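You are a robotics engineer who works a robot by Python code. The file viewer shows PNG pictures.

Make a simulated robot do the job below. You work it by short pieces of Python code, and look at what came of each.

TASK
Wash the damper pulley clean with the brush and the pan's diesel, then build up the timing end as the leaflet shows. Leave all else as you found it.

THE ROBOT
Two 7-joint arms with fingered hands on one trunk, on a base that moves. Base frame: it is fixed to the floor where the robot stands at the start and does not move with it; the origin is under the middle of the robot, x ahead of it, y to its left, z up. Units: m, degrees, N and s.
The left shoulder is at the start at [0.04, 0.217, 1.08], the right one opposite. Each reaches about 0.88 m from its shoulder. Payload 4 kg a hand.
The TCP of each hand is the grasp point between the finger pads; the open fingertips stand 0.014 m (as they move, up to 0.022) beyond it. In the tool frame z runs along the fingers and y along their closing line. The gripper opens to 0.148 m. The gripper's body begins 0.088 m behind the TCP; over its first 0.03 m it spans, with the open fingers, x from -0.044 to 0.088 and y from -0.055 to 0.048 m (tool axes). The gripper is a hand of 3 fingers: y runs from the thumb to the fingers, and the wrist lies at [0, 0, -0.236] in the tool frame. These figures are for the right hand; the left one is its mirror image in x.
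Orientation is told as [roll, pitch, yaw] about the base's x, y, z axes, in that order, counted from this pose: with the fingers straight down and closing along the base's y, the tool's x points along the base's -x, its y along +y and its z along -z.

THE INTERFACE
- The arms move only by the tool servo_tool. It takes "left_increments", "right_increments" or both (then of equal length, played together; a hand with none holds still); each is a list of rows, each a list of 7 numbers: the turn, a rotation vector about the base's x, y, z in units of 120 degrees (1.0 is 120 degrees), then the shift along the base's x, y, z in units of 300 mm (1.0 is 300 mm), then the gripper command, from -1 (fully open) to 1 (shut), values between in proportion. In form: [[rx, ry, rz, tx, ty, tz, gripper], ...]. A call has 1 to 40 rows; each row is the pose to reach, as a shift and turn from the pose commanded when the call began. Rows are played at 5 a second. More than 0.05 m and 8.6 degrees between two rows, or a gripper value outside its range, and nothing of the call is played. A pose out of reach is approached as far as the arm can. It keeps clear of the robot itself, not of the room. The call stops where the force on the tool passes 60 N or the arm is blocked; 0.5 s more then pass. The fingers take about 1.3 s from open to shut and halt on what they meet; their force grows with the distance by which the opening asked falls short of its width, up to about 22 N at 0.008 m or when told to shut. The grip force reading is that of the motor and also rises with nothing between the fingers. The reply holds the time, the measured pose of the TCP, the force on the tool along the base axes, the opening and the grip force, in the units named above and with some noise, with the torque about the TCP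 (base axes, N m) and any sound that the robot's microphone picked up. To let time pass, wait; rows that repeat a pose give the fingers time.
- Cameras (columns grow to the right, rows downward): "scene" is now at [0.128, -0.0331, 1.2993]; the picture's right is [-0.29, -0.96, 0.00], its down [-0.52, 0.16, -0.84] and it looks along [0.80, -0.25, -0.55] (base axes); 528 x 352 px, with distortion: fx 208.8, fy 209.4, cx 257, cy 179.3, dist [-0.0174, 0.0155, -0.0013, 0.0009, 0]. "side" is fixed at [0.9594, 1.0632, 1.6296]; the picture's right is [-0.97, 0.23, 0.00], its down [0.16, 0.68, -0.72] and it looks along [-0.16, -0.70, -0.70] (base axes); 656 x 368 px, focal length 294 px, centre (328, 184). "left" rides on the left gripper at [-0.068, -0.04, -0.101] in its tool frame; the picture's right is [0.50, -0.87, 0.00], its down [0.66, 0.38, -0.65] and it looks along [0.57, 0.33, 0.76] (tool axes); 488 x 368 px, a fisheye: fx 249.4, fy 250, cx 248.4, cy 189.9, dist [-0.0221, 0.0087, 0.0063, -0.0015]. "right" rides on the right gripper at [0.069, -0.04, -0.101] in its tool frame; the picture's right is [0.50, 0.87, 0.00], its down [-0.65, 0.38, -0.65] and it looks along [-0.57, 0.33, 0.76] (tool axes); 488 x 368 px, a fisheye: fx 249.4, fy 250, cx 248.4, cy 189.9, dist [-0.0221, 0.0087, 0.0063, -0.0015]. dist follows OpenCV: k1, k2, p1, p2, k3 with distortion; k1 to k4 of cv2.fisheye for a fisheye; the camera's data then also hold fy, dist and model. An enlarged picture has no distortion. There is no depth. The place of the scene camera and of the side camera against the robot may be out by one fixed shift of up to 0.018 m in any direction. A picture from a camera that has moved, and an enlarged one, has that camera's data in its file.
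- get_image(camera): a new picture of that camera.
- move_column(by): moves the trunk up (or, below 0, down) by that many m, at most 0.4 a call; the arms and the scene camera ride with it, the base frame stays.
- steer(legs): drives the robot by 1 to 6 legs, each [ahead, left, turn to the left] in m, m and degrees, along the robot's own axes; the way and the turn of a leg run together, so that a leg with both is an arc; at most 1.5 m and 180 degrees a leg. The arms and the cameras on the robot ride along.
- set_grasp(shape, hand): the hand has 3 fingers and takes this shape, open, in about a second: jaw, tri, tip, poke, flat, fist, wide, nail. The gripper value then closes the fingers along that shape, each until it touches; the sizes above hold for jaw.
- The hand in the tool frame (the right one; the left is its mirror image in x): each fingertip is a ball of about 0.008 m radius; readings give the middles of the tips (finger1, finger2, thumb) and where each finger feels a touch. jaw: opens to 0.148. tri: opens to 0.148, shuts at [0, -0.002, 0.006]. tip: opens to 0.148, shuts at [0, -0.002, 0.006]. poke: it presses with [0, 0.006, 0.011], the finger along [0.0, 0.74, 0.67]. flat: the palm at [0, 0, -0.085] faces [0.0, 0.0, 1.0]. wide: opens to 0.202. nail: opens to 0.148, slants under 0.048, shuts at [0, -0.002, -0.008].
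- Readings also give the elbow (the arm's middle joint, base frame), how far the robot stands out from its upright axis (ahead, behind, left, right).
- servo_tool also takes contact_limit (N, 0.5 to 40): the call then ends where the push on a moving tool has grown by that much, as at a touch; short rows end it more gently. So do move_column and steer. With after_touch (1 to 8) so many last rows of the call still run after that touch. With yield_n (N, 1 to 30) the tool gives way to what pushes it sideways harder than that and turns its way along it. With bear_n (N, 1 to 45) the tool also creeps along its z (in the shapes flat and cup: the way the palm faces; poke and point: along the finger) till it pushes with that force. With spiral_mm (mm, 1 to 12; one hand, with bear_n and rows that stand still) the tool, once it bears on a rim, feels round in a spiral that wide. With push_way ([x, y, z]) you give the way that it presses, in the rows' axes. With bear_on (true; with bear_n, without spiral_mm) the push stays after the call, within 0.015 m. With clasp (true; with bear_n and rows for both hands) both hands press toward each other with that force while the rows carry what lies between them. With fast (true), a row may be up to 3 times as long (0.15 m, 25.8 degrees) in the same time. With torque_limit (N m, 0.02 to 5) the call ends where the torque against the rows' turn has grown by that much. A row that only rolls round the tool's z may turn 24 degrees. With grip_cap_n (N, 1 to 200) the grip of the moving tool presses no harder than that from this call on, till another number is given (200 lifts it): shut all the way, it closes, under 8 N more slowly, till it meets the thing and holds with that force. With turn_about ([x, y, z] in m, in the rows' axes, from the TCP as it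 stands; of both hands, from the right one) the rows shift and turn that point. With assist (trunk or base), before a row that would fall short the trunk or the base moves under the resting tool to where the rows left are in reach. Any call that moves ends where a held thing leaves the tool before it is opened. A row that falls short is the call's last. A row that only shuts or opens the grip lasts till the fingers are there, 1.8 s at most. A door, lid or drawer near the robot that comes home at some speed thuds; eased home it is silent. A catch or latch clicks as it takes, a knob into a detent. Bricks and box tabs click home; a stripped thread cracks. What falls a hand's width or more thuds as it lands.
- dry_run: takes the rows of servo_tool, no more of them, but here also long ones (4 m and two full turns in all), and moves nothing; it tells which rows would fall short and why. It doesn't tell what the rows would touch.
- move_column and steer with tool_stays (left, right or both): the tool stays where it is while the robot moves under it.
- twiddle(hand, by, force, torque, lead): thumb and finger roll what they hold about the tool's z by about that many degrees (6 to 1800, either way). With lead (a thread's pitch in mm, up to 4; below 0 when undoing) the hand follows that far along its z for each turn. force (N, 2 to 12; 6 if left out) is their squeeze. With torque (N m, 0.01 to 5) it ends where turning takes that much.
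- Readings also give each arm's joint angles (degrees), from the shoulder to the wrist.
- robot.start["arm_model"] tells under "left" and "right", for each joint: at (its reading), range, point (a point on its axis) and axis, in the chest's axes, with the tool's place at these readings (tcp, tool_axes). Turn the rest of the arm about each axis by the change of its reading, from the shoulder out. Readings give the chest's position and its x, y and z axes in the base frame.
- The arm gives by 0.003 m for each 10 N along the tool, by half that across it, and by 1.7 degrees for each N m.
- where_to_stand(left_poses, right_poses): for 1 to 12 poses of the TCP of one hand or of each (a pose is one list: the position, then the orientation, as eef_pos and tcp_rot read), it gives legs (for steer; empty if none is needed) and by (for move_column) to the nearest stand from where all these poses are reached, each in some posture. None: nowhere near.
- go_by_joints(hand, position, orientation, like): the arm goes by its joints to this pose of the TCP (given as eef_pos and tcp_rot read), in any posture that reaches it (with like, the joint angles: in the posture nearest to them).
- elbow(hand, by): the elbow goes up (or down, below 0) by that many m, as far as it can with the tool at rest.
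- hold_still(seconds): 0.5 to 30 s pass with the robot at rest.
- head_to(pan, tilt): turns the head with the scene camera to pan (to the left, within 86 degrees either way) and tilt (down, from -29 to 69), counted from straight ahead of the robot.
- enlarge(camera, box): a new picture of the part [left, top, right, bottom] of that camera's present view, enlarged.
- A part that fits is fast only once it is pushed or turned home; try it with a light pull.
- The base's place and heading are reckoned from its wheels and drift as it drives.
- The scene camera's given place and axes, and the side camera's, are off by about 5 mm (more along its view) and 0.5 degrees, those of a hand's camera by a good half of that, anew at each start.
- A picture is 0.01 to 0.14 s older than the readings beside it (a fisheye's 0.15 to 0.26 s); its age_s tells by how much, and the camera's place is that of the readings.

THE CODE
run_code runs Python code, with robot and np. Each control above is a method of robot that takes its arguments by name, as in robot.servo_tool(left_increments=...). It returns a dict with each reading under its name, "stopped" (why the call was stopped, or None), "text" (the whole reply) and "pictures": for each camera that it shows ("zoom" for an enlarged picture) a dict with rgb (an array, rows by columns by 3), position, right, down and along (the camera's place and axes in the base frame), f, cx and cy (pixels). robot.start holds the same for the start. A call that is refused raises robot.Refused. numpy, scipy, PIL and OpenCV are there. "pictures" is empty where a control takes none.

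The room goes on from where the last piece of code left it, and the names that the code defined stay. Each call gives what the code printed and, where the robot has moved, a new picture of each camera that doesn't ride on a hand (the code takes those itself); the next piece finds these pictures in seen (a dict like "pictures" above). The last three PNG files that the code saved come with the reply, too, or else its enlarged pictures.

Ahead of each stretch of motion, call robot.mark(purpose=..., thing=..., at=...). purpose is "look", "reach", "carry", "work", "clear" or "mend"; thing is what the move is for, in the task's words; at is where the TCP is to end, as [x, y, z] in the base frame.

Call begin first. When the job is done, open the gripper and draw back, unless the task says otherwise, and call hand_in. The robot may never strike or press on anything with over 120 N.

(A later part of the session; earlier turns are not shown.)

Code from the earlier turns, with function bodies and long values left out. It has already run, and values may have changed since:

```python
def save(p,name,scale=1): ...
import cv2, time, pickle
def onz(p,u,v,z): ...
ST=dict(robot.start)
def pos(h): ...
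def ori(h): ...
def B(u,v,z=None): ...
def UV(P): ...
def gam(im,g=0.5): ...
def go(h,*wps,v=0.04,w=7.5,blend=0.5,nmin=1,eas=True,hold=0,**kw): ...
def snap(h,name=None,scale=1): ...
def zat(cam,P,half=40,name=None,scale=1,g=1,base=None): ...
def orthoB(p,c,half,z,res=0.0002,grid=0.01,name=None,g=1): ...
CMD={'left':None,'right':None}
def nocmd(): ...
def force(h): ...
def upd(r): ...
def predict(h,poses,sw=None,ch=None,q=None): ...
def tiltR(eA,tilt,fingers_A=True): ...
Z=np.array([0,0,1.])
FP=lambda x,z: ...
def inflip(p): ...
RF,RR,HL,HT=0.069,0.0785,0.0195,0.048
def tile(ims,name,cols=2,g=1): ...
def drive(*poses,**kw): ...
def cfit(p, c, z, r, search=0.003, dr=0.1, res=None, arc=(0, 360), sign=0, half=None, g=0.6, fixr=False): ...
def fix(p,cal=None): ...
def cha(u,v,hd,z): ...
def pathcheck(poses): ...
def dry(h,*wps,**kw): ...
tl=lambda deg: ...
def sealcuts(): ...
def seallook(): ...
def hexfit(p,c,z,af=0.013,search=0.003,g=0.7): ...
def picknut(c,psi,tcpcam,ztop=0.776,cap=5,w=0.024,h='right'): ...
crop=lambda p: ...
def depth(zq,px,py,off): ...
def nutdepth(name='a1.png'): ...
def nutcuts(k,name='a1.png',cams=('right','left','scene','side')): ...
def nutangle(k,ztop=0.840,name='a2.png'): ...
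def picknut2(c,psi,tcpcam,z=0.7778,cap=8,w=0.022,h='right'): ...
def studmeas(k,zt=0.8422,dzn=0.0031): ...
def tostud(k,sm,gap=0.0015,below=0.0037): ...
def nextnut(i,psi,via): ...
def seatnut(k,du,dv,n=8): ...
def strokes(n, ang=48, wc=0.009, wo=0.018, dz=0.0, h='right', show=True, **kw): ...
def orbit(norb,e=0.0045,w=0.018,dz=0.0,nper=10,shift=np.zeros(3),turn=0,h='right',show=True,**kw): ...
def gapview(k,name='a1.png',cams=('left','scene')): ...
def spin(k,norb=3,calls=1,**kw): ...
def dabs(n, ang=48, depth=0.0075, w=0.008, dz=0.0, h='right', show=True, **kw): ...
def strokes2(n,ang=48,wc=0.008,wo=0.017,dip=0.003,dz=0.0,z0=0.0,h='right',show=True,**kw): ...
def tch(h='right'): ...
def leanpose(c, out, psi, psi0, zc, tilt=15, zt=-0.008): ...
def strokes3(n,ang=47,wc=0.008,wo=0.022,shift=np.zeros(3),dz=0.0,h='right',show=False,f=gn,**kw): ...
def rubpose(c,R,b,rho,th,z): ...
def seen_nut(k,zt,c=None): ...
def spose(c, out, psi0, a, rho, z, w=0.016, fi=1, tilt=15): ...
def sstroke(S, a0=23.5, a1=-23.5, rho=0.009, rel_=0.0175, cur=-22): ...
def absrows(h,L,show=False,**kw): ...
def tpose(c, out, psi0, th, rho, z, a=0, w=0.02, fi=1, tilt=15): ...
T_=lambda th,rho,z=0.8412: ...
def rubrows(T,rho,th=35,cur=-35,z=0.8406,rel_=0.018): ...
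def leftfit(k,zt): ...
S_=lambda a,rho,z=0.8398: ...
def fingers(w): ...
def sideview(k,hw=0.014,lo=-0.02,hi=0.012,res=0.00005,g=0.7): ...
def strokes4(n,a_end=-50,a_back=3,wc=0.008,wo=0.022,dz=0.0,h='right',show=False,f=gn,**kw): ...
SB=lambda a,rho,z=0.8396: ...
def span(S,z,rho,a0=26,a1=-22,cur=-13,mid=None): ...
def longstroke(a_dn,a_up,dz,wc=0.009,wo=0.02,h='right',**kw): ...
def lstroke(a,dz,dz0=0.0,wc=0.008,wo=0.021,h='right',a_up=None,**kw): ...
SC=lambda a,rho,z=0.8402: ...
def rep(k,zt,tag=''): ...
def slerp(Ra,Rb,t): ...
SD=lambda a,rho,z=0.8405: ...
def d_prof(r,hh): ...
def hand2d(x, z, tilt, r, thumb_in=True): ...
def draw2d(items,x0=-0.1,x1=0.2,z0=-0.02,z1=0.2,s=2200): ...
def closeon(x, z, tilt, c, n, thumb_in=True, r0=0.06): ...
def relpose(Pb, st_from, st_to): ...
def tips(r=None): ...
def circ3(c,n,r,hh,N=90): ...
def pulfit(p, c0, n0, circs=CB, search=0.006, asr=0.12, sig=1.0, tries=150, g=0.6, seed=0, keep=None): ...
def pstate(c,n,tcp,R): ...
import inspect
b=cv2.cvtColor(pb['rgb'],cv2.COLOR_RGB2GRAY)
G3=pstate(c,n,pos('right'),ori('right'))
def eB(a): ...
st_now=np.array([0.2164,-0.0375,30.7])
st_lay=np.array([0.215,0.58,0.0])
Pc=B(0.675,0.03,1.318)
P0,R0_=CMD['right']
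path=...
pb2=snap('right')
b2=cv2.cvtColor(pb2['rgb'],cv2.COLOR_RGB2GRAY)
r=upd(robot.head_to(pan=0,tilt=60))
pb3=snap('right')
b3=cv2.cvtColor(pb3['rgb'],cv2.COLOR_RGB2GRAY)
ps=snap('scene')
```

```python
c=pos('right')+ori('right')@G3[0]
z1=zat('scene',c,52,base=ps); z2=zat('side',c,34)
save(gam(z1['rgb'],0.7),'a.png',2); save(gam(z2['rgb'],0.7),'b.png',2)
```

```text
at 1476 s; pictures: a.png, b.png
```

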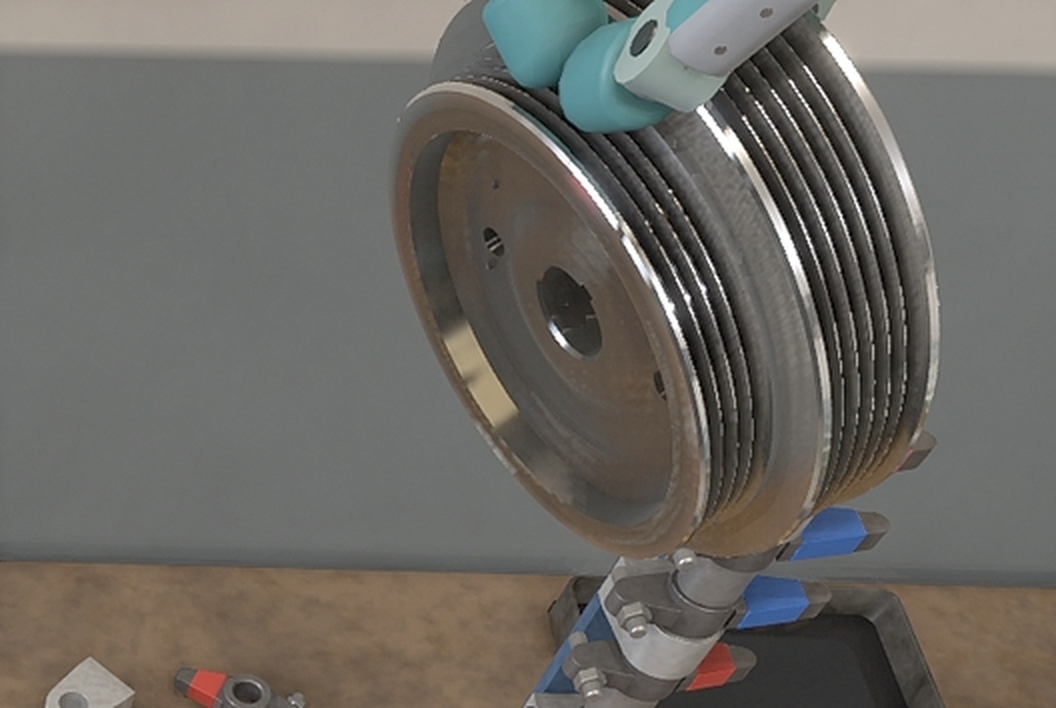

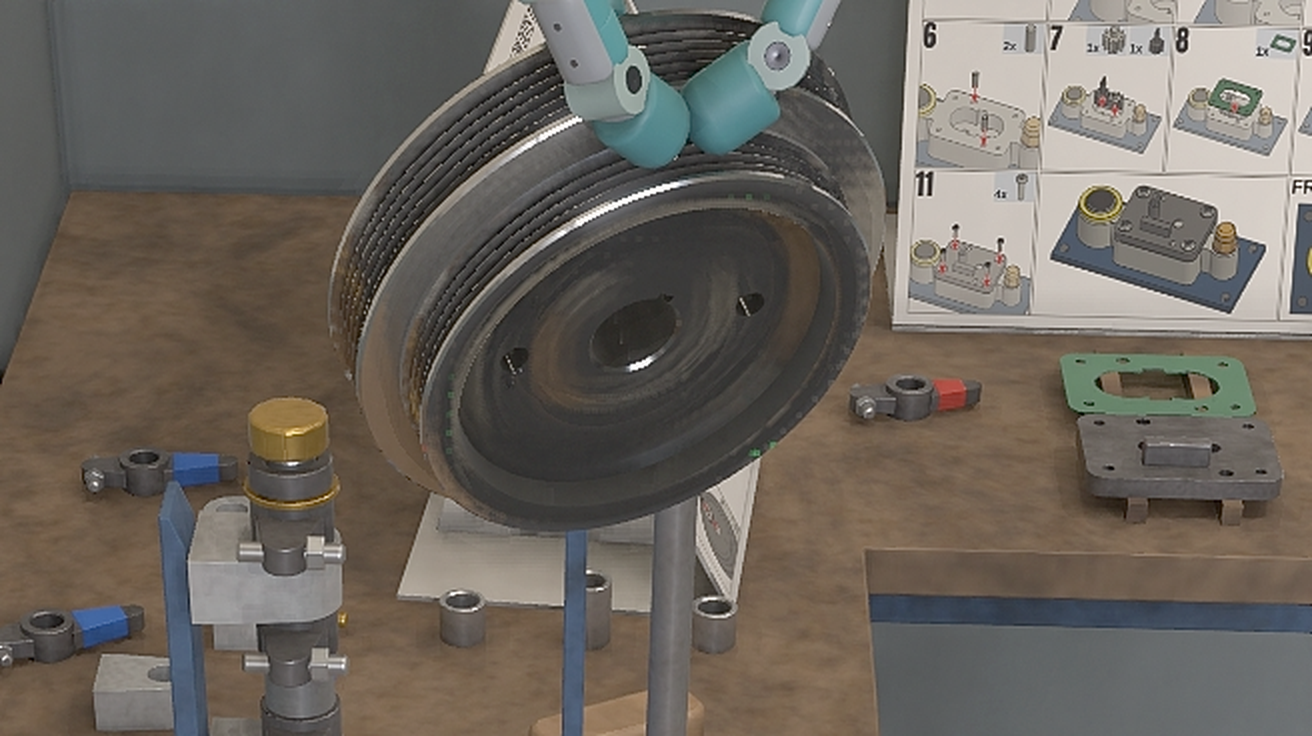

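```python
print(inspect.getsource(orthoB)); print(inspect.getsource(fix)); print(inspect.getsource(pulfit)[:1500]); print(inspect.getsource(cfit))
zs=zat('scene',B(0.66,0.62,0.77),(130,86),base=ps)
save(zs,'c.png',2)
```

```text
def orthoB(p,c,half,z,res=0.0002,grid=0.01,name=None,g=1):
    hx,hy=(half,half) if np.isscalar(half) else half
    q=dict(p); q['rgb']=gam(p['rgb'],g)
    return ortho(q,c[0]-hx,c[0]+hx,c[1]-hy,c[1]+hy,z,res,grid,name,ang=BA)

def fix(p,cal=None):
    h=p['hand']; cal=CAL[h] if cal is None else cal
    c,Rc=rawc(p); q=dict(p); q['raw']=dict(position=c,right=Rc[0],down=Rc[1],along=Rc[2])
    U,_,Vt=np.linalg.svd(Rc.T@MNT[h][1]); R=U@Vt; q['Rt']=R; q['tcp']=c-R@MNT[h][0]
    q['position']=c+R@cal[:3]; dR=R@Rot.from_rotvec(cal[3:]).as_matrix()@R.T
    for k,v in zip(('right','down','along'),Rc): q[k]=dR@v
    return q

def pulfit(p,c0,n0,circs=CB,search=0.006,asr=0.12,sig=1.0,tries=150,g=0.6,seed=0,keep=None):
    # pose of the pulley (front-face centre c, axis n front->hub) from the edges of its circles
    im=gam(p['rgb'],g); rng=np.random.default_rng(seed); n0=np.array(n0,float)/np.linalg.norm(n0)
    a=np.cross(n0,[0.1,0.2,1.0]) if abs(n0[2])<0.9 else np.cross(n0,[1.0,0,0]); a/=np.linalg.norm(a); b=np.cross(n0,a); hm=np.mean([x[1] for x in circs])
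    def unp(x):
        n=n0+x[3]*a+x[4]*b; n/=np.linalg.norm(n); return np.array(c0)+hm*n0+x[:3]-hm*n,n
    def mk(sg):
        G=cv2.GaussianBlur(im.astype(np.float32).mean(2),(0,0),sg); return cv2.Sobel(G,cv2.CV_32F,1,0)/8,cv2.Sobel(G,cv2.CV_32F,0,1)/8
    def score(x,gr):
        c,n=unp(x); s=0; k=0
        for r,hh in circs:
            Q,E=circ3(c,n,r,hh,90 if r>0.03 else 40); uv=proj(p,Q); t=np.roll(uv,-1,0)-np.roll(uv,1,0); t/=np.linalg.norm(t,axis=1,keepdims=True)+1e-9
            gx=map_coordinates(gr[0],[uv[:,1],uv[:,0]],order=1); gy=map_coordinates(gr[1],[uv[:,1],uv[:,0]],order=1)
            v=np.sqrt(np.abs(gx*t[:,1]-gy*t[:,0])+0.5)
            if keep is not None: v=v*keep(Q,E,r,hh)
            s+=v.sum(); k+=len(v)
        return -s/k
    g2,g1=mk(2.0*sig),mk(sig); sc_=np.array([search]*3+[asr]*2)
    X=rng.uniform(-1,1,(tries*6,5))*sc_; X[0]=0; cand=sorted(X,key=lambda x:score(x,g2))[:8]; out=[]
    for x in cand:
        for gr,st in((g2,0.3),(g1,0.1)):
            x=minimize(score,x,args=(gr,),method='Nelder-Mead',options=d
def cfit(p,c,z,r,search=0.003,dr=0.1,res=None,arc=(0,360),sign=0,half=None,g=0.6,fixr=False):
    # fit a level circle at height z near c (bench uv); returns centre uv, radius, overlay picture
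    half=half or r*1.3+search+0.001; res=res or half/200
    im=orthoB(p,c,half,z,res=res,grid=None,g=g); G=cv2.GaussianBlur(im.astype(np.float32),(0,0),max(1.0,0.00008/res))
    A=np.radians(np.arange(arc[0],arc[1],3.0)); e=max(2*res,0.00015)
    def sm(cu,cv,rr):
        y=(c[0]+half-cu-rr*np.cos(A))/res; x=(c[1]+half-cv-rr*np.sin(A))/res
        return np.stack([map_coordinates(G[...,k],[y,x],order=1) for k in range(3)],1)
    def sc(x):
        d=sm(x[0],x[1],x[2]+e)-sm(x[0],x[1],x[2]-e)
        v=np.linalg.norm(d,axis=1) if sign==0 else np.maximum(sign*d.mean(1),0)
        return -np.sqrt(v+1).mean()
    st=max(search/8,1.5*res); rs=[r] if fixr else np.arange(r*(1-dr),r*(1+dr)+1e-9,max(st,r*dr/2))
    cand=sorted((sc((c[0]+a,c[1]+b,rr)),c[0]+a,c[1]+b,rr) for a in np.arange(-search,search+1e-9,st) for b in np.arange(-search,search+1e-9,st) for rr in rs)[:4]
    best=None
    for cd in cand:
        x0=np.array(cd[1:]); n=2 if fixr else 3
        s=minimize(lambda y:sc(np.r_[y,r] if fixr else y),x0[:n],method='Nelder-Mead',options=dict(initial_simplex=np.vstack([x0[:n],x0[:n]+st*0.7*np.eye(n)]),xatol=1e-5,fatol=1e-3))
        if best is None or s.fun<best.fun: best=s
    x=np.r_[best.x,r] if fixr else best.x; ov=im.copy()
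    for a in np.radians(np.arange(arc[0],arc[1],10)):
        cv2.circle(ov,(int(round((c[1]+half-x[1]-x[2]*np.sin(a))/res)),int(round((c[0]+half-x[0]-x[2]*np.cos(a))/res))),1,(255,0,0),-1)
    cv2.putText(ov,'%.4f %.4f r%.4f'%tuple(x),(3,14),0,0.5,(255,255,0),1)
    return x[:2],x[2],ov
at 1476 s; pictures: c.png
```

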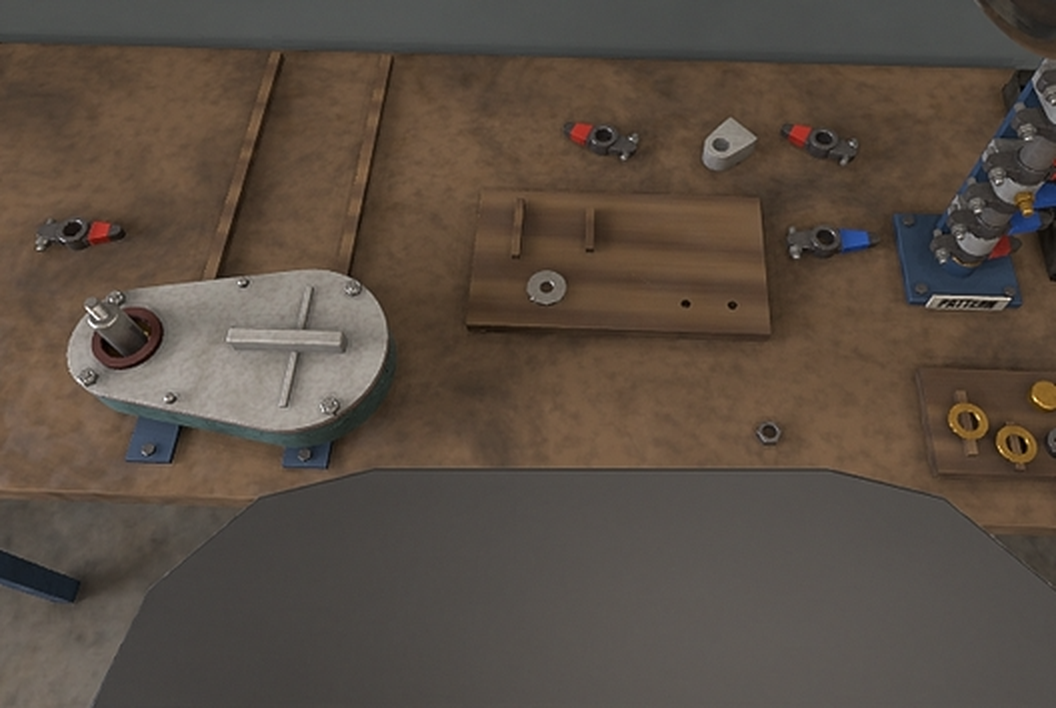

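```python
DZ=0.0145
def pt(p,u,v,z,s=2): return UV(onz(p,u/s,v/s,z+DZ))[:2].round(4)
for nm,(u_,v_,z_) in dict(boardFL=(467,325,0.776),boardFR=(770,333,0.776),boardBL=(480,192,0.776),nut=(768,431,0.771),washer=(546,287,0.78),caseR=(388,330,0.8336),edgeL=(100,495,0.761),edgeR=(1030,528,0.761),shaft=(95,303,0.902),patFL=(908,302,0.771),brassTL=(919,368,0.772)).items(): print(nm,pt(zs,u_,v_,z_))
CF=[(0.069,0),(0.056,0),(0.0785,0.0195),(0.0785,0.048),(0.013,0.01)]
c0=pos('right')+ori('right')@G3[0]+Z*DZ; n0=ori('right')@G3[1]
cs,ns,sc,ov=pulfit(z1,c0,n0,circs=CF,search=0.012,asr=0.12,sig=1.5); print(sc,UV(cs),UV(c0),ns,n0); save(ov,'a.png')
p=snap('right'); c,n,sc,ov=pulfit(p,c0-Z*DZ,n0,search=0.006,asr=0.1); print(sc,UV(c),n); save(ov,'b.png')
c,n,sc,ov=pulfit(fix(p),c0-Z*DZ,n0,search=0.006,asr=0.1); print(sc,UV(c),n)
print(UV(pos('right')))
```

```text
boardFL [0.68   0.6767]
boardFR [0.6722 0.3909]
boardBL [0.8357 0.6741]
nut [0.5768 0.402 ]
washer [0.7195 0.6027]
caseR [0.6449 0.7359]
edgeL [0.5207 0.986 ]
edgeR [0.494  0.1859]
shaft [0.633  0.9522]
patFL [0.7087 0.2524]
brassTL [0.6382 0.2559]
2.075050372595892 [0.6448 0.3821 1.2497] [0.6379 0.3843 1.2634] [ 0.1281 -0.8926  0.4324] [ 0.1122 -0.8749  0.4711]
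2.9408137653682087 [0.6362 0.388  1.2483] [ 0.1175 -0.9041  0.4109]
2.9377020486729335 [0.6364 0.3944 1.2427] [ 0.1148 -0.9053  0.409 ]
[0.6381 0.3977 1.3136]
at 1476 s; pictures: a.png, b.png
```

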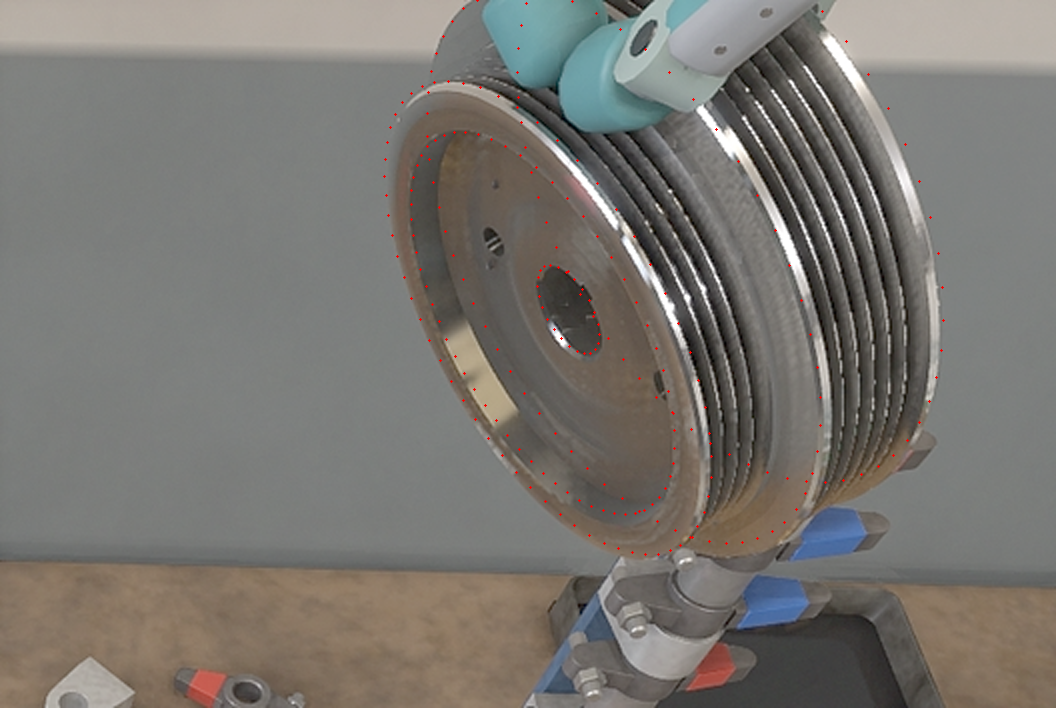

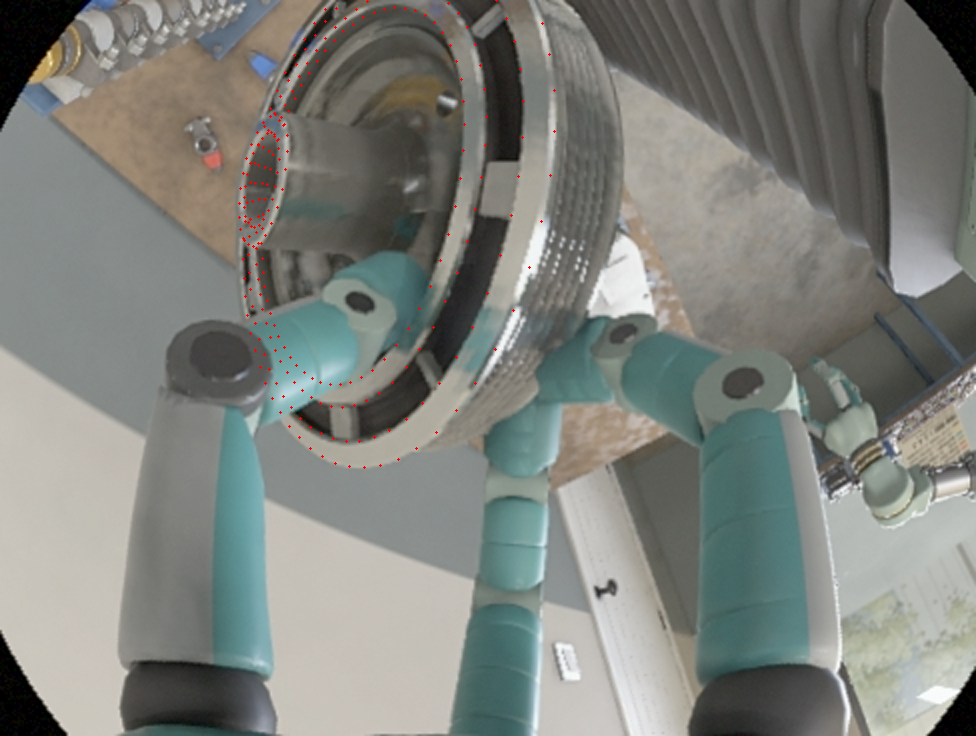

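```python
Rr=ori('right'); Pr=pos('right')
cm=B(0.637,0.3905,1.246); nm_=np.array([0.119,-0.902,0.415]); nm_/=np.linalg.norm(nm_)
G4=(Rr.T@(cm-Pr),Rr.T@nm_); print(G4)
AL=100; CEN=np.array([0.592,0.535]); eA=eB(AL); eL=np.cross(Z,eA); O=B(*CEN,0)+0.082*eA; FL=0.761; print('foot2',UV(O))
def pul2(th,x,h):
    t=np.radians(th); x0,h0=(0,0.048) if th>=90 else (0.0285,HL)
    return (x0+(x+RR)*np.cos(t)-(h-h0)*np.sin(t),FL+(x+RR)*np.sin(t)+(h-h0)*np.cos(t))
GAM=np.degrees(np.arcsin(-G4[1][2])); d=-G4[0]; HT=d@G4[1]; XT=np.linalg.norm(d-HT*G4[1]); LAT=-G4[0][0]*np.sign(tiltR(eA,0)[:,0]@eL); print(GAM,XT,HT,LAT)
def hp3(th,dz=0,tilt=None): return FP(*pul2(th,XT,HT))+Z*dz+eL*LAT,tiltR(eA,90-th-GAM if tilt is None else tilt)
for th in(90,105,118): print(th,UV(hp3(th)[0]),90-th-GAM)
P105=hp3(106,0.012)[0]
path=[(B(0.61,0.50,1.17),tiltR(eB(108),-13)),(B(0.59,0.585,0.99),tiltR(eA,-16)),(B(*UV(P105)[:2],0.922)+0.008*eA,tiltR(eA,-27)),hp3(106,0.012)]
predict('right',path+[hp3(118)])
dry('right',*[x+(1.0,) for x in path],hp3(118)+(1.0,))
```

```text
(array([ 0.0041, -0.021 ,  0.0645]), array([ 0.0228, -0.7939, -0.6076]))
foot2 [0.5778 0.6158 0.    ]
37.41737786170663 0.06418528240589616 0.022429294652349954 -0.0041293792334739406
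90 [0.5774 0.6417 0.9037] -37.41737786170663
105 [0.584  0.6044 0.9054] -52.41737786170663
118 [0.5895 0.5727 0.899 ] -65.41737786170663
[0.61 0.5  1.17] q [  82.   30.  -64.  116. -125.  125.  115.] err 0.000 sw -20 el [0.58 0.2  1.29] (np.float64(0.136), 'elbow-pattern')
[0.59  0.585 0.99 ] q [  63.   21.  -77.  114. -142.  104.  136.] err 0.000 sw -20 el [0.56 0.25 1.17] (np.float64(0.097), 'elbow-pattern')
[0.583  0.6098 0.922 ] q [  54.   24.  -80.  109. -137.   82.  136.] err 0.000 sw -20 el [0.53 0.23 1.13] (np.float64(0.111), 'elbow-pattern')
[0.5844 0.6019 0.9172] q [  43.   33.  -73.  101. -104.   55.  111.] err 0.000 sw -20 el [0.47 0.18 1.09] (np.float64(0.12), 'elbow-pattern')
[0.5895 0.5727 0.899 ] q [ 35.  35. -66.  90. -82.  57.  82.] err 0.000 sw -20 el [0.44 0.17 1.07] (np.float64(0.099), 'wrist-pattern')
19 every row is in reach
at 1476 s; pictures: scene, side
```

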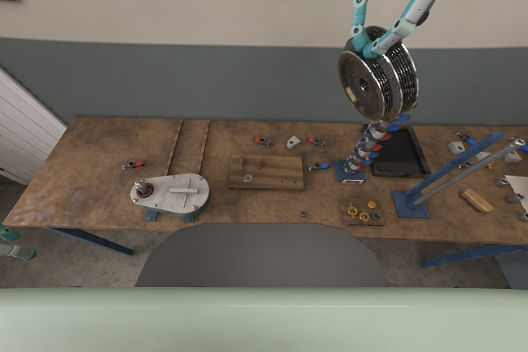

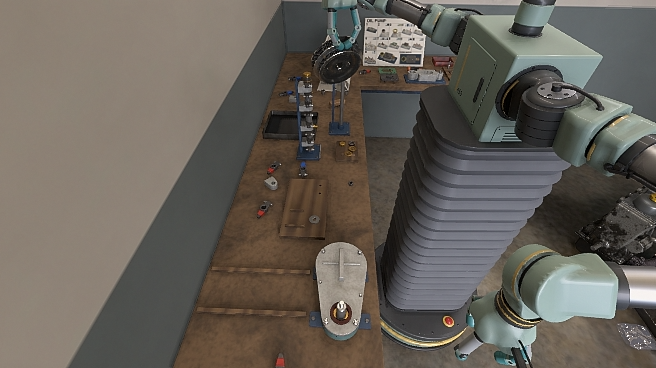

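```python
robot.mark(purpose='carry',thing='damper pulley',at=[float(x) for x in hp3(118)[0]])
r=go('right',*[x+(1.0,) for x in path],v=0.021,w=3.2,hold=2)
tips()
p=snap('right'); c0=pos('right')+ori('right')@G4[0]; n0=ori('right')@G4[1]
c,n,sc,ov=pulfit(p,c0,n0,search=0.008,asr=0.25); print(sc); G5=pstate(c,n,pos('right'),ori('right')); save(ov,'a.png')
z1=zat('scene',c0,45); z2=zat('side',c0,45); tile([z1['rgb'],z2['rgb']],'b.png',g=0.75)
```

```text
t=1484.0 stop=None
 right uvz=[0.5827 0.6022 0.9093] rot=[54.7, -0.3, -5.6] F=[-0.2, -0.05, -22.52] T=[0.01, -0.02, -0.01] w=0.0271 gf=22.0 el=[0.42 0.21 1.03]
   touch=[[0.0087, 0.0098, -0.0041], [-0.0077, 0.0089, -0.004], [0.0002, -0.0276, -0.0054]]
tips [array([-0.0073,  0.0044,  0.9192]), array([-0.0078, -0.0095,  0.9182]), array([-0.0224, -0.0033,  0.8862])] 
touch [array([-0.0119,  0.0063,  0.9196]), array([-0.0123, -0.0101,  0.9189]), array([-0.0345, -0.0023,  0.8899])] tcp [-0.0142 -0.0025  0.9093] F [ -0.1   0.2 -22.5] gf 22.0
2.041744922892577
theta 102.9 side 0.186 centre [ 0.0219 -0.0158  0.8523] lowest 0.7651 gamma 41.0 tcp in pulley r 0.0643 h 0.0245
at 1484 s; pictures: scene, side, a.png, b.png
```

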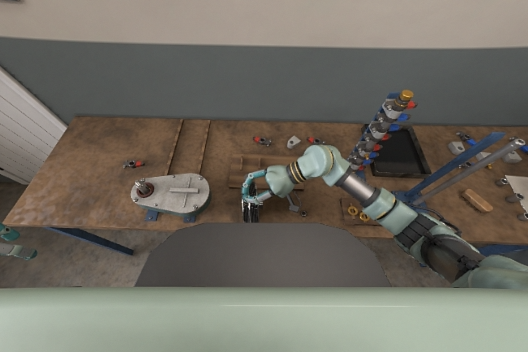

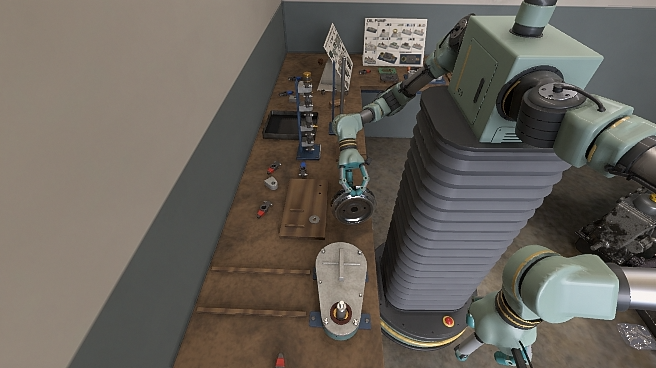

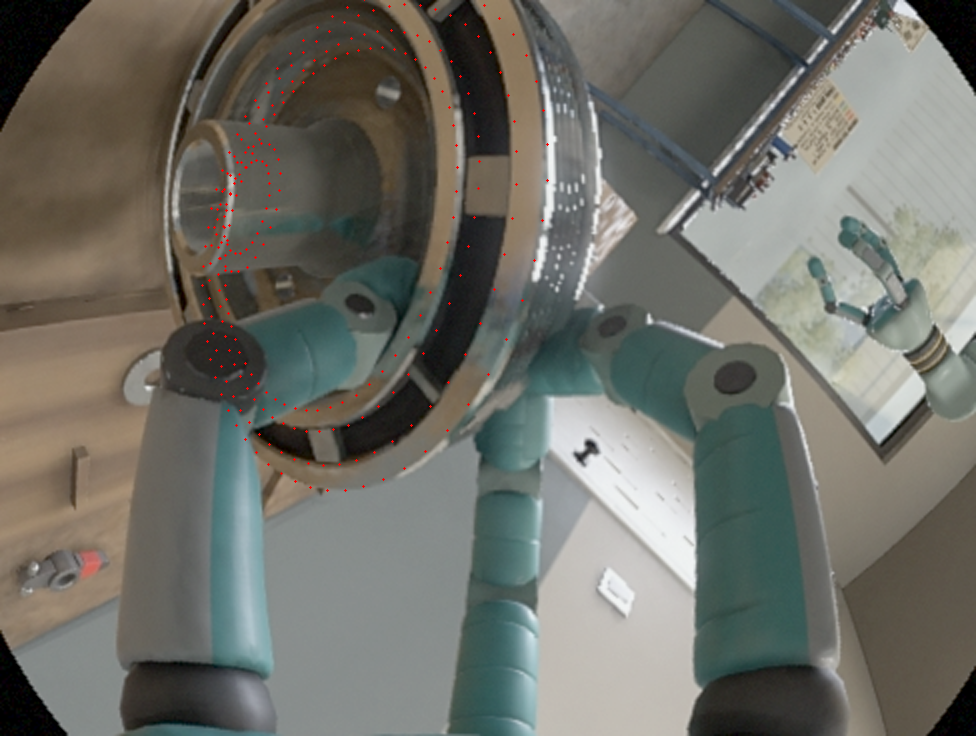

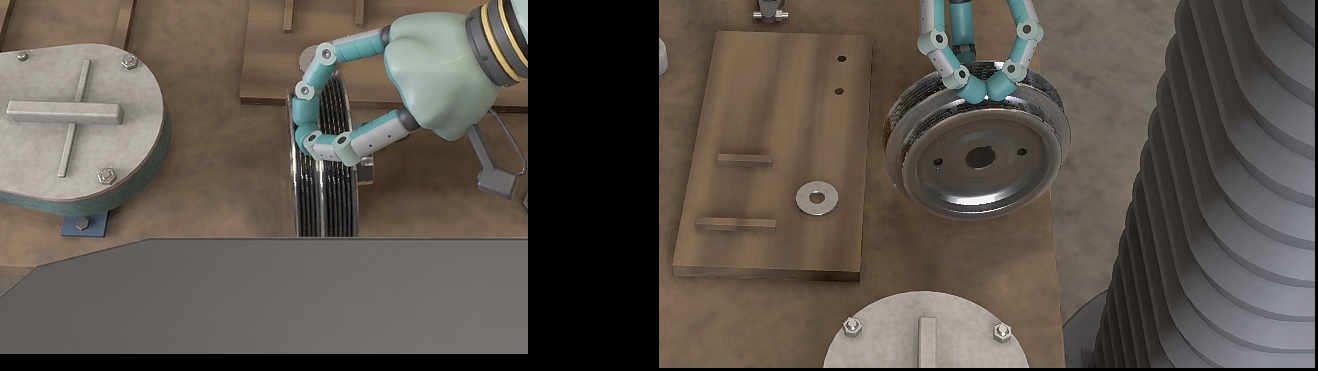

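```python
n0=-eA; c0=pos('right')+0.028*eA-Z*0.063
c,n,sc,ov=pulfit(p,c0,n0,search=0.008,asr=0.15,tries=300); print(sc); G5=pstate(c,n,pos('right'),ori('right')); save(ov,'a.png'); print(UV(c),np.degrees(np.arctan2(*UV(n)[1::-1]))%360)
c_,n_,sc,ov=pulfit(fix(p),c,n,search=0.006,asr=0.1,tries=200); print(sc); pstate(c_,n_,pos('right'),ori('right'))
z2=zat('side',c0+Z*0.01,26)
c2,n2,sc,ov=pulfit(z2,c+Z*DZ,n,circs=CF,search=0.025,asr=0.15,sig=1.5,tries=400); print(sc,UV(c2),n2); pstate(c2,n2,pos('right'),ori('right')); save(ov,'b.png',2)
```

```text
2.777900998469925
theta 93.3 side 0.061 centre [0.0045 0.0007 0.8461] lowest 0.7650 gamma 51.3 tcp in pulley r 0.0643 h 0.0147
[0.5763 0.62   0.8461] 276.52114111557523
2.7764051240448073
theta 93.4 side 0.061 centre [ 0.0124 -0.0019  0.8458] lowest 0.7646 gamma 51.2 tcp in pulley r 0.0650 h 0.0227
2.041770745633297 [0.5734 0.6043 0.8395] [-0.1296 -0.9915 -0.0071]
theta 90.4 side 0.034 centre [-0.0105  0.0063  0.8395] lowest 0.7608 gamma 54.3 tcp in pulley r 0.0703 h 0.0029
at 1484 s; pictures: a.png, b.png
```

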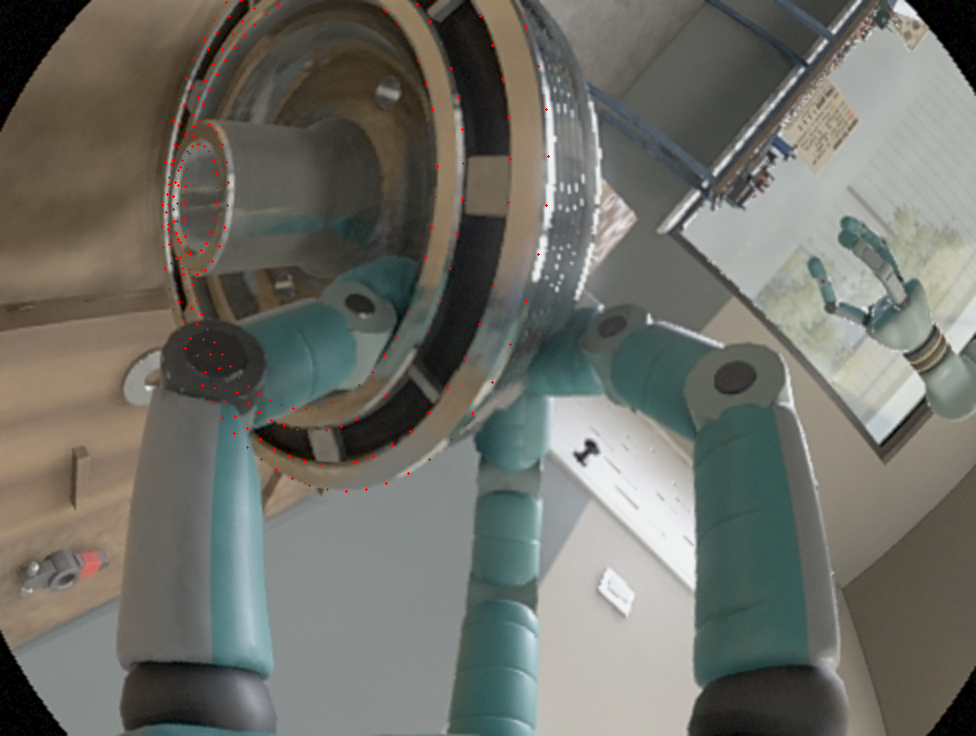

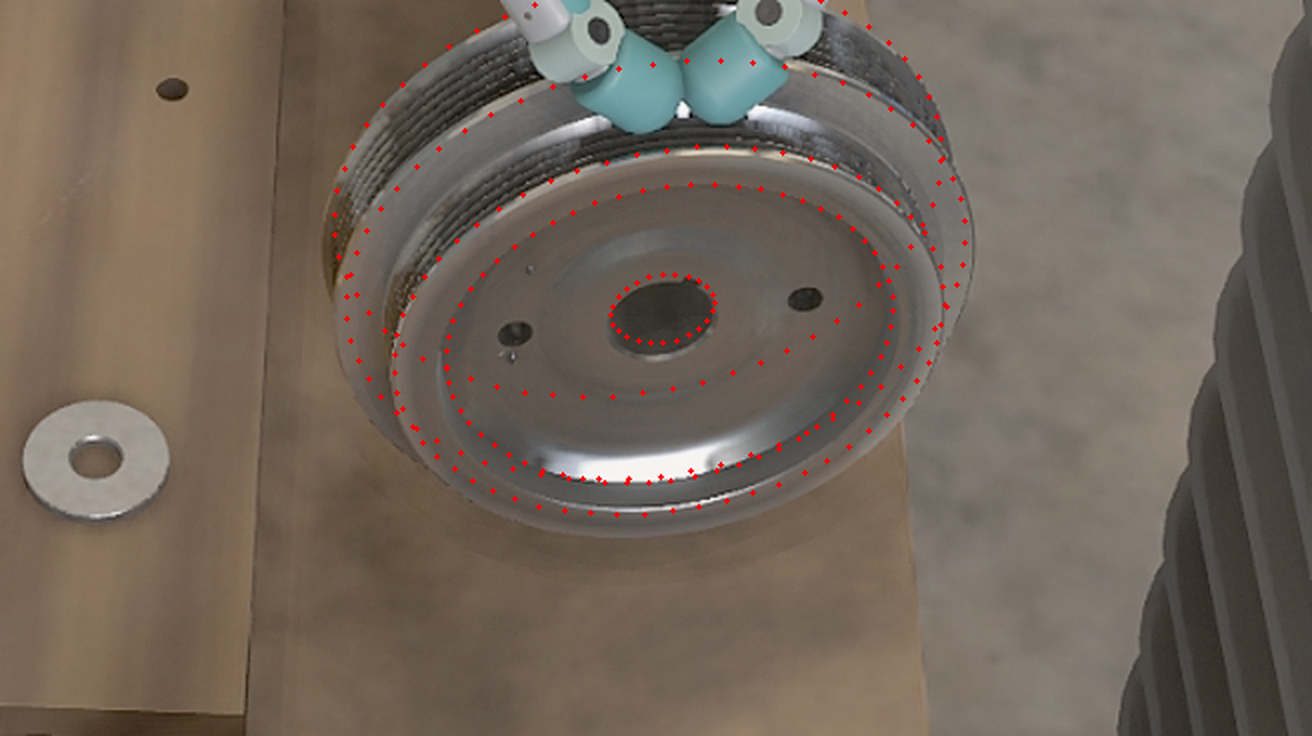

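```python
def solve_low(th,tilt,r,rt,hmin=0.03):
    t=np.radians(th); c=np.array(pul2(th,0,0)) if th<=160 else None
    if th>160:   # pivot about the hub's edge
        xh=np.array(pul2(160,-0.018,0.07)); e=np.array([np.cos(t),np.sin(t)]); n=np.array([-np.sin(t),np.cos(t)]); c=xh+0.018*e-0.07*n
    e=np.array([np.cos(t),np.sin(t)]); n=np.array([-np.sin(t),np.cos(t)])
    Q0,rr,_=hand2d(0,0,tilt,r,True); tip0=Q0[30][[0,2]]
    for hh in np.arange(0.09,hmin,-0.0003):
        T=c+rt*e+hh*n-tip0; Q=Q0+[T[0],0,T[1]]; D=Q-np.array([c[0],0,c[1]]); H=D@np.array([n[0],0,n[1]]); rad=np.sqrt(np.maximum((D**2).sum(1)-H**2,0)); d=d_prof(rad,H)-rr
        if d[30:].min()<0: break
    k=d[30:].argmin()
    print('th %d tilt %d r %.3f tip(r %.3f h %.4f) tcp %s contact sphere %d at r %.3f | fingers gap %.4f | lowest %.4f'%(th,tilt,r,rt,hh,T.round(4),k,rad[30+k],d[:30].min(),(Q[:,2]-rr).min()-FL))
    return T,[('pul',(c[0],c[1]-FL),n),('hand',Q-[0,0,FL],rr)]
LOW=[(93,-55,0.028,0.040),(108,-56,0.028,0.040),(118,-58,0.034,0.040),(128,-58,0.046,0.042),(140,-58,0.058,0.045),(150,-58,0.066,0.050),(160,-58,0.070,0.056),(170,-58,0.072,0.066),(178,-58,0.072,0.075)]
ims=[];LT=[]
for a in LOW:
    T,it=solve_low(*a); LT.append(T); ims.append(draw2d(it,x0=-0.27,x1=0.07,z0=-0.01,z1=0.23,s=1200))
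tile(ims,'a.png',cols=3)
```

```text
th 93 tilt -55 r 0.028 tip(r 0.040 h 0.0405) tcp [0.0133 0.9055] contact sphere 2 at r 0.042 | fingers gap -0.0068 | lowest 0.1095
th 108 tilt -56 r 0.028 tip(r 0.040 h 0.0465) tcp [-0.0237  0.9002] contact sphere 1 at r 0.043 | fingers gap -0.0078 | lowest 0.1038
th 118 tilt -58 r 0.034 tip(r 0.040 h 0.0492) tcp [-0.0429  0.8965] contact sphere 1 at r 0.043 | fingers gap -0.0062 | lowest 0.0949
th 128 tilt -58 r 0.046 tip(r 0.042 h 0.0534) tcp [-0.0583  0.8943] contact sphere 1 at r 0.047 | fingers gap 0.0048 | lowest 0.0826
th 140 tilt -58 r 0.058 tip(r 0.045 h 0.0567) tcp [-0.0737  0.8856] contact sphere 1 at r 0.051 | fingers gap 0.0210 | lowest 0.0637
th 150 tilt -58 r 0.066 tip(r 0.050 h 0.0582) tcp [-0.0856  0.875 ] contact sphere 5 at r 0.079 | fingers gap 0.0317 | lowest 0.0464
th 160 tilt -58 r 0.070 tip(r 0.056 h 0.0633) tcp [-0.0988  0.8546] contact sphere 4 at r 0.078 | fingers gap 0.0304 | lowest 0.0226
th 170 tilt -58 r 0.072 tip(r 0.066 h 0.0645) tcp [-0.1122  0.8447] contact sphere 3 at r 0.082 | fingers gap 0.0266 | lowest 0.0110
th 178 tilt -58 r 0.072 tip(r 0.075 h 0.0621) tcp [-0.1231  0.8359] contact sphere 2 at r 0.085 | fingers gap 0.0224 | lowest 0.0022
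at 1484 s; pictures: a.png
```

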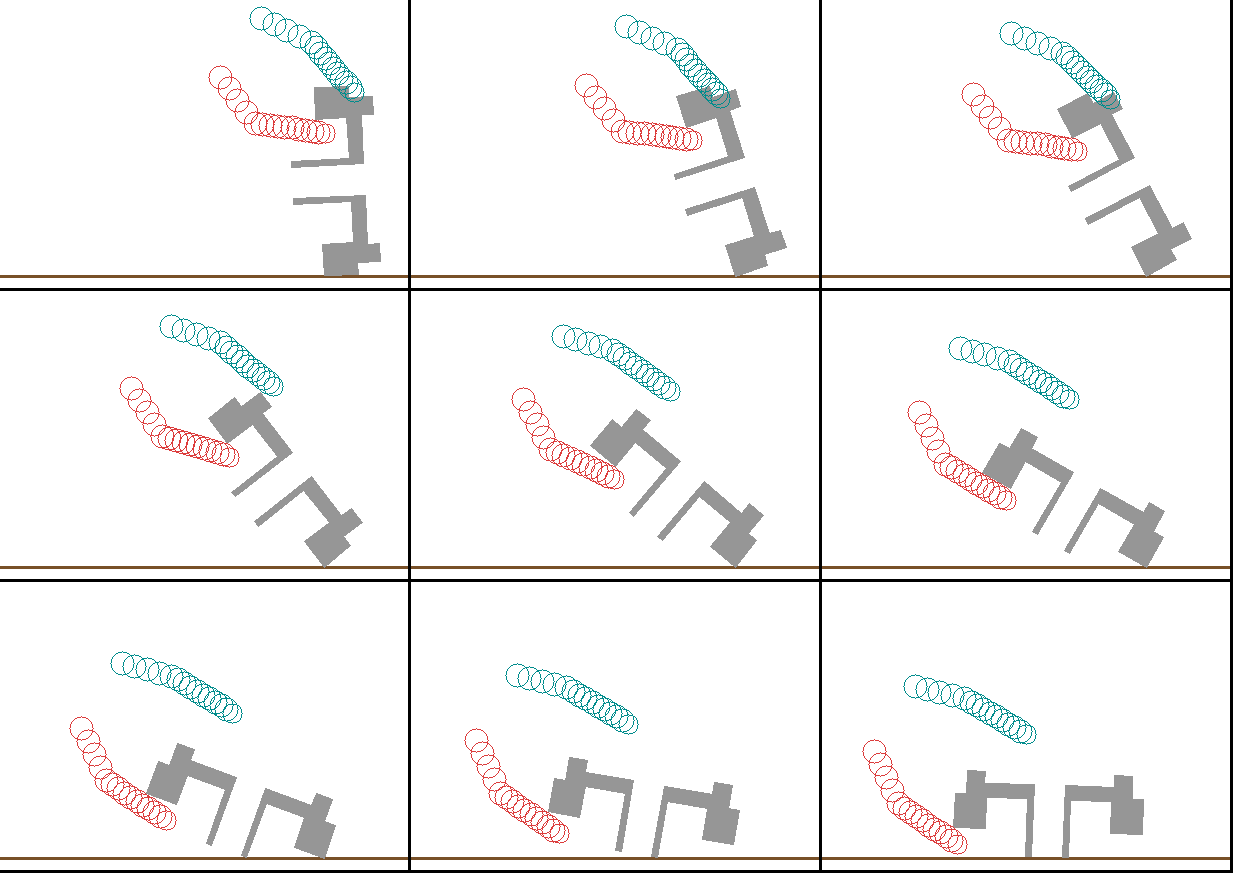

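```python
def ray(p,u,v):
    d=p['along']+(u-p['cx'])/p['f']*np.array(p['right'])+(v-p['cy'])/p['f']*np.array(p['down']); return np.array(p['position']),d/np.linalg.norm(d)
def onplane(p,u,v,c,n):
    o,d=ray(p,u,v); return o+d*((c-o)@n)/(d@n)
nn=-(np.cos(np.radians(2.5))*eB(96.5))-np.sin(np.radians(2.5))*Z
cb=onplane(z2,663/2,318/2,c2+0.008*nn,nn); up=Z-nn*(nn@Z); up/=np.linalg.norm(up); lat=np.cross(up,nn)
for nm,(u_,v_) in dict(key=(691,281),h1=(514,333),h2=(805,299)).items():
    d=onplane(z2,u_/2,v_/2,cb,nn)-cb; print(nm,np.degrees(np.arctan2(d@lat,d@up)).round(1),np.linalg.norm(d).round(4))
print('lat in bench',UV(lat))
zk=zat('scene',B(0.628,0.955,0.875+DZ),14); zk2=zat('side',B(0.62,0.972,0.875+DZ),18)
save(gam(zk['rgb'],0.7),'a.png',2); save(gam(zk2['rgb'],0.7),'b.png',2)
```

```text
key -26.0 0.0143
h1 93.8 0.0375
h2 -83.4 0.0357
lat in bench [0.9936 0.1132 0.    ]
at 1484 s; pictures: a.png, b.png
```

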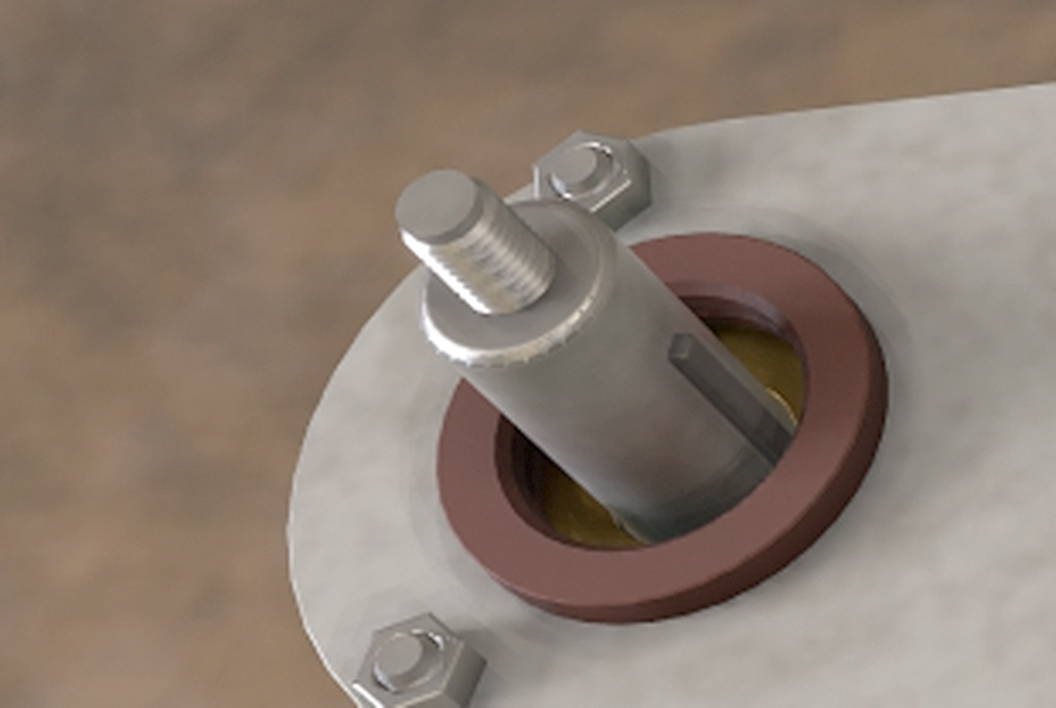

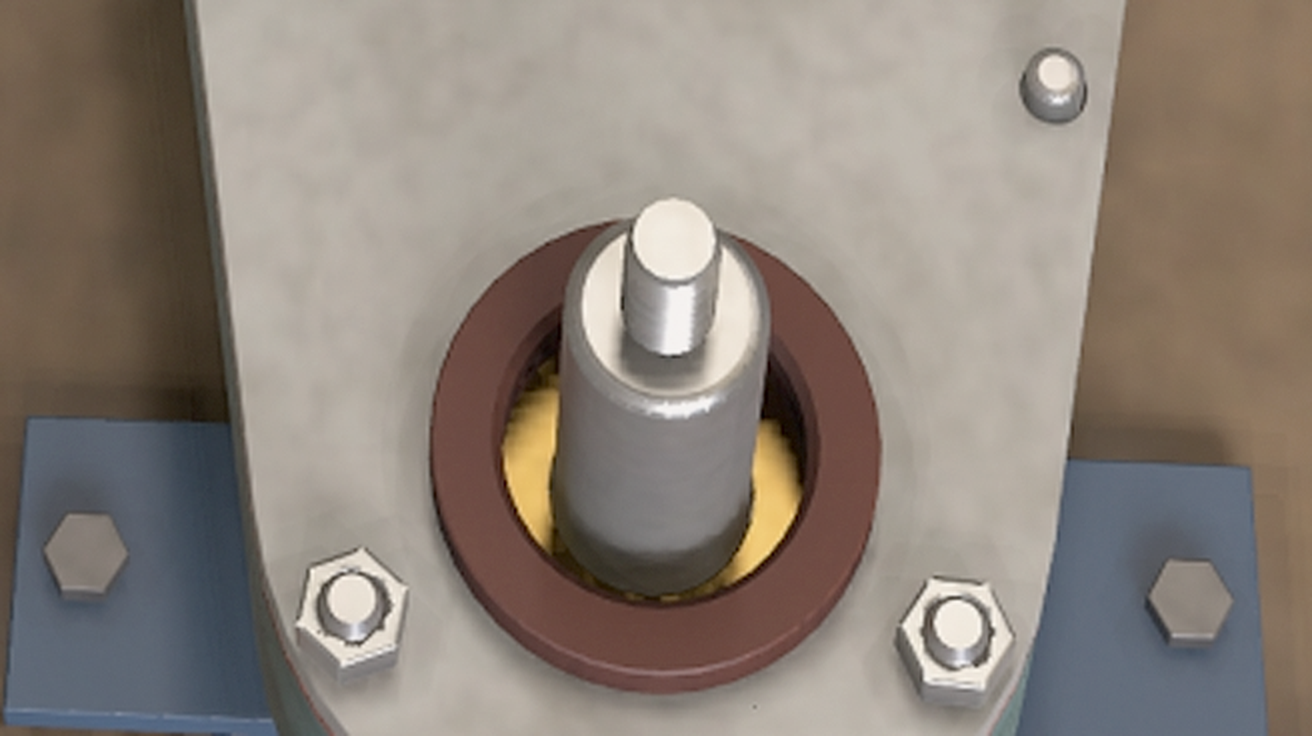

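```python
s_top=UV(onz(zk,439/2,206/2,0.902+DZ)); print(s_top)
cs_,rs_,ov1=cfit(zk,s_top[:2],0.902+DZ,0.0052,search=0.002,dr=0.15)
cl_,rl_,ov2=cfit(zk,s_top[:2],0.840+DZ,0.028,search=0.004,dr=0.15,arc=(150,390))
print(cs_,rs_,cl_,rl_); tile([ov1,ov2],'a.png')
def keyaz(p,u,v,axis,rk=0.0137):
    o,d=ray(p,u,v); o=UV(o); d=UV(d); a=d[:2]@d[:2]; b=2*d[:2]@(o[:2]-axis); c=(o[:2]-axis)@(o[:2]-axis)-rk**2; t=(-b-np.sqrt(b*b-4*a*c))/(2*a); q=o+t*d
    return np.degrees(np.arctan2(q[1]-axis[1],q[0]-axis[0]))%360,q[2]-DZ
for ax in(cs_,cl_,(cs_+cl_)/2): print(keyaz(zk,680/2,346/2,ax),keyaz(zk,676/2,358/2,ax,0.0128),keyaz(zk,690/2,336/2,ax,0.0135))
```

```text
[0.6337 0.9556 0.9165]
[0.6343 0.9562] 0.00489595341158373 [0.6328 0.9543] 0.028505758543040584
(np.float64(267.2653524023503), np.float64(0.8641318047417419)) (np.float64(262.64183555866134), np.float64(0.8625703702266412)) (np.float64(278.30765784622247), np.float64(0.8620473699210239))
(np.float64(266.62674107267145), np.float64(0.867316183124671)) (np.float64(262.03480126181864), np.float64(0.8657378360210412)) (np.float64(277.4711002263815), np.float64(0.8652982138799488))
(np.float64(266.94535245013714), np.float64(0.8657243317253654)) (np.float64(262.3377924006048), np.float64(0.8641543724089109)) (np.float64(277.88761577749665), np.float64(0.8636734794166001))
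at 1484 s; pictures: a.png
```

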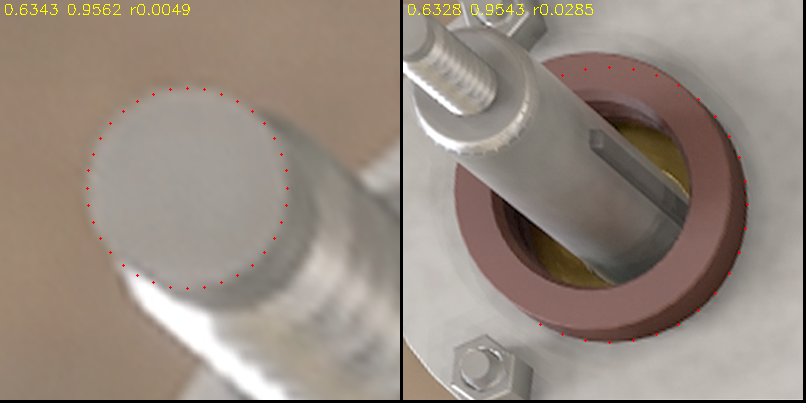

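```python
P0,R0_=CMD['right']; print(inflip(P0))
r=go('right',(P0+0.030*eA,R0_,1.0),(P0+0.034*eA-Z*0.010,R0_,1.0),v=0.007,hold=3)
tips()
```

```text
[-0.0147 -0.0041  0.9172]
t=1486.5 stop=None
 right uvz=[0.5775 0.6332 0.9057] rot=[54.3, -0.1, -5.6] F=[-0.07, -2.7, -2.99] T=[-0.2, 0.04, -0.03] w=0.0295 gf=5.3 el=[0.42 0.23 1.02]
   touch=[[0.0198, 0.0135, -0.002], [-0.021, 0.0105, -0.003], [-0.0019, -0.0215, 0.0071]]
tips [array([0.0297, 0.015 , 0.9168]), array([ 0.0289, -0.0218,  0.9158]), array([ 0.0118, -0.0028,  0.885 ])] 
touch [array([0.0235, 0.017 , 0.9178]), array([ 0.0208, -0.0238,  0.916 ]), array([ 0.0104, -0.0047,  0.8841])] tcp [ 0.0172 -0.0028  0.9057] F [-2.7 -0.2 -3. ] gf 5.3
at 1487 s; pictures: scene, side
```

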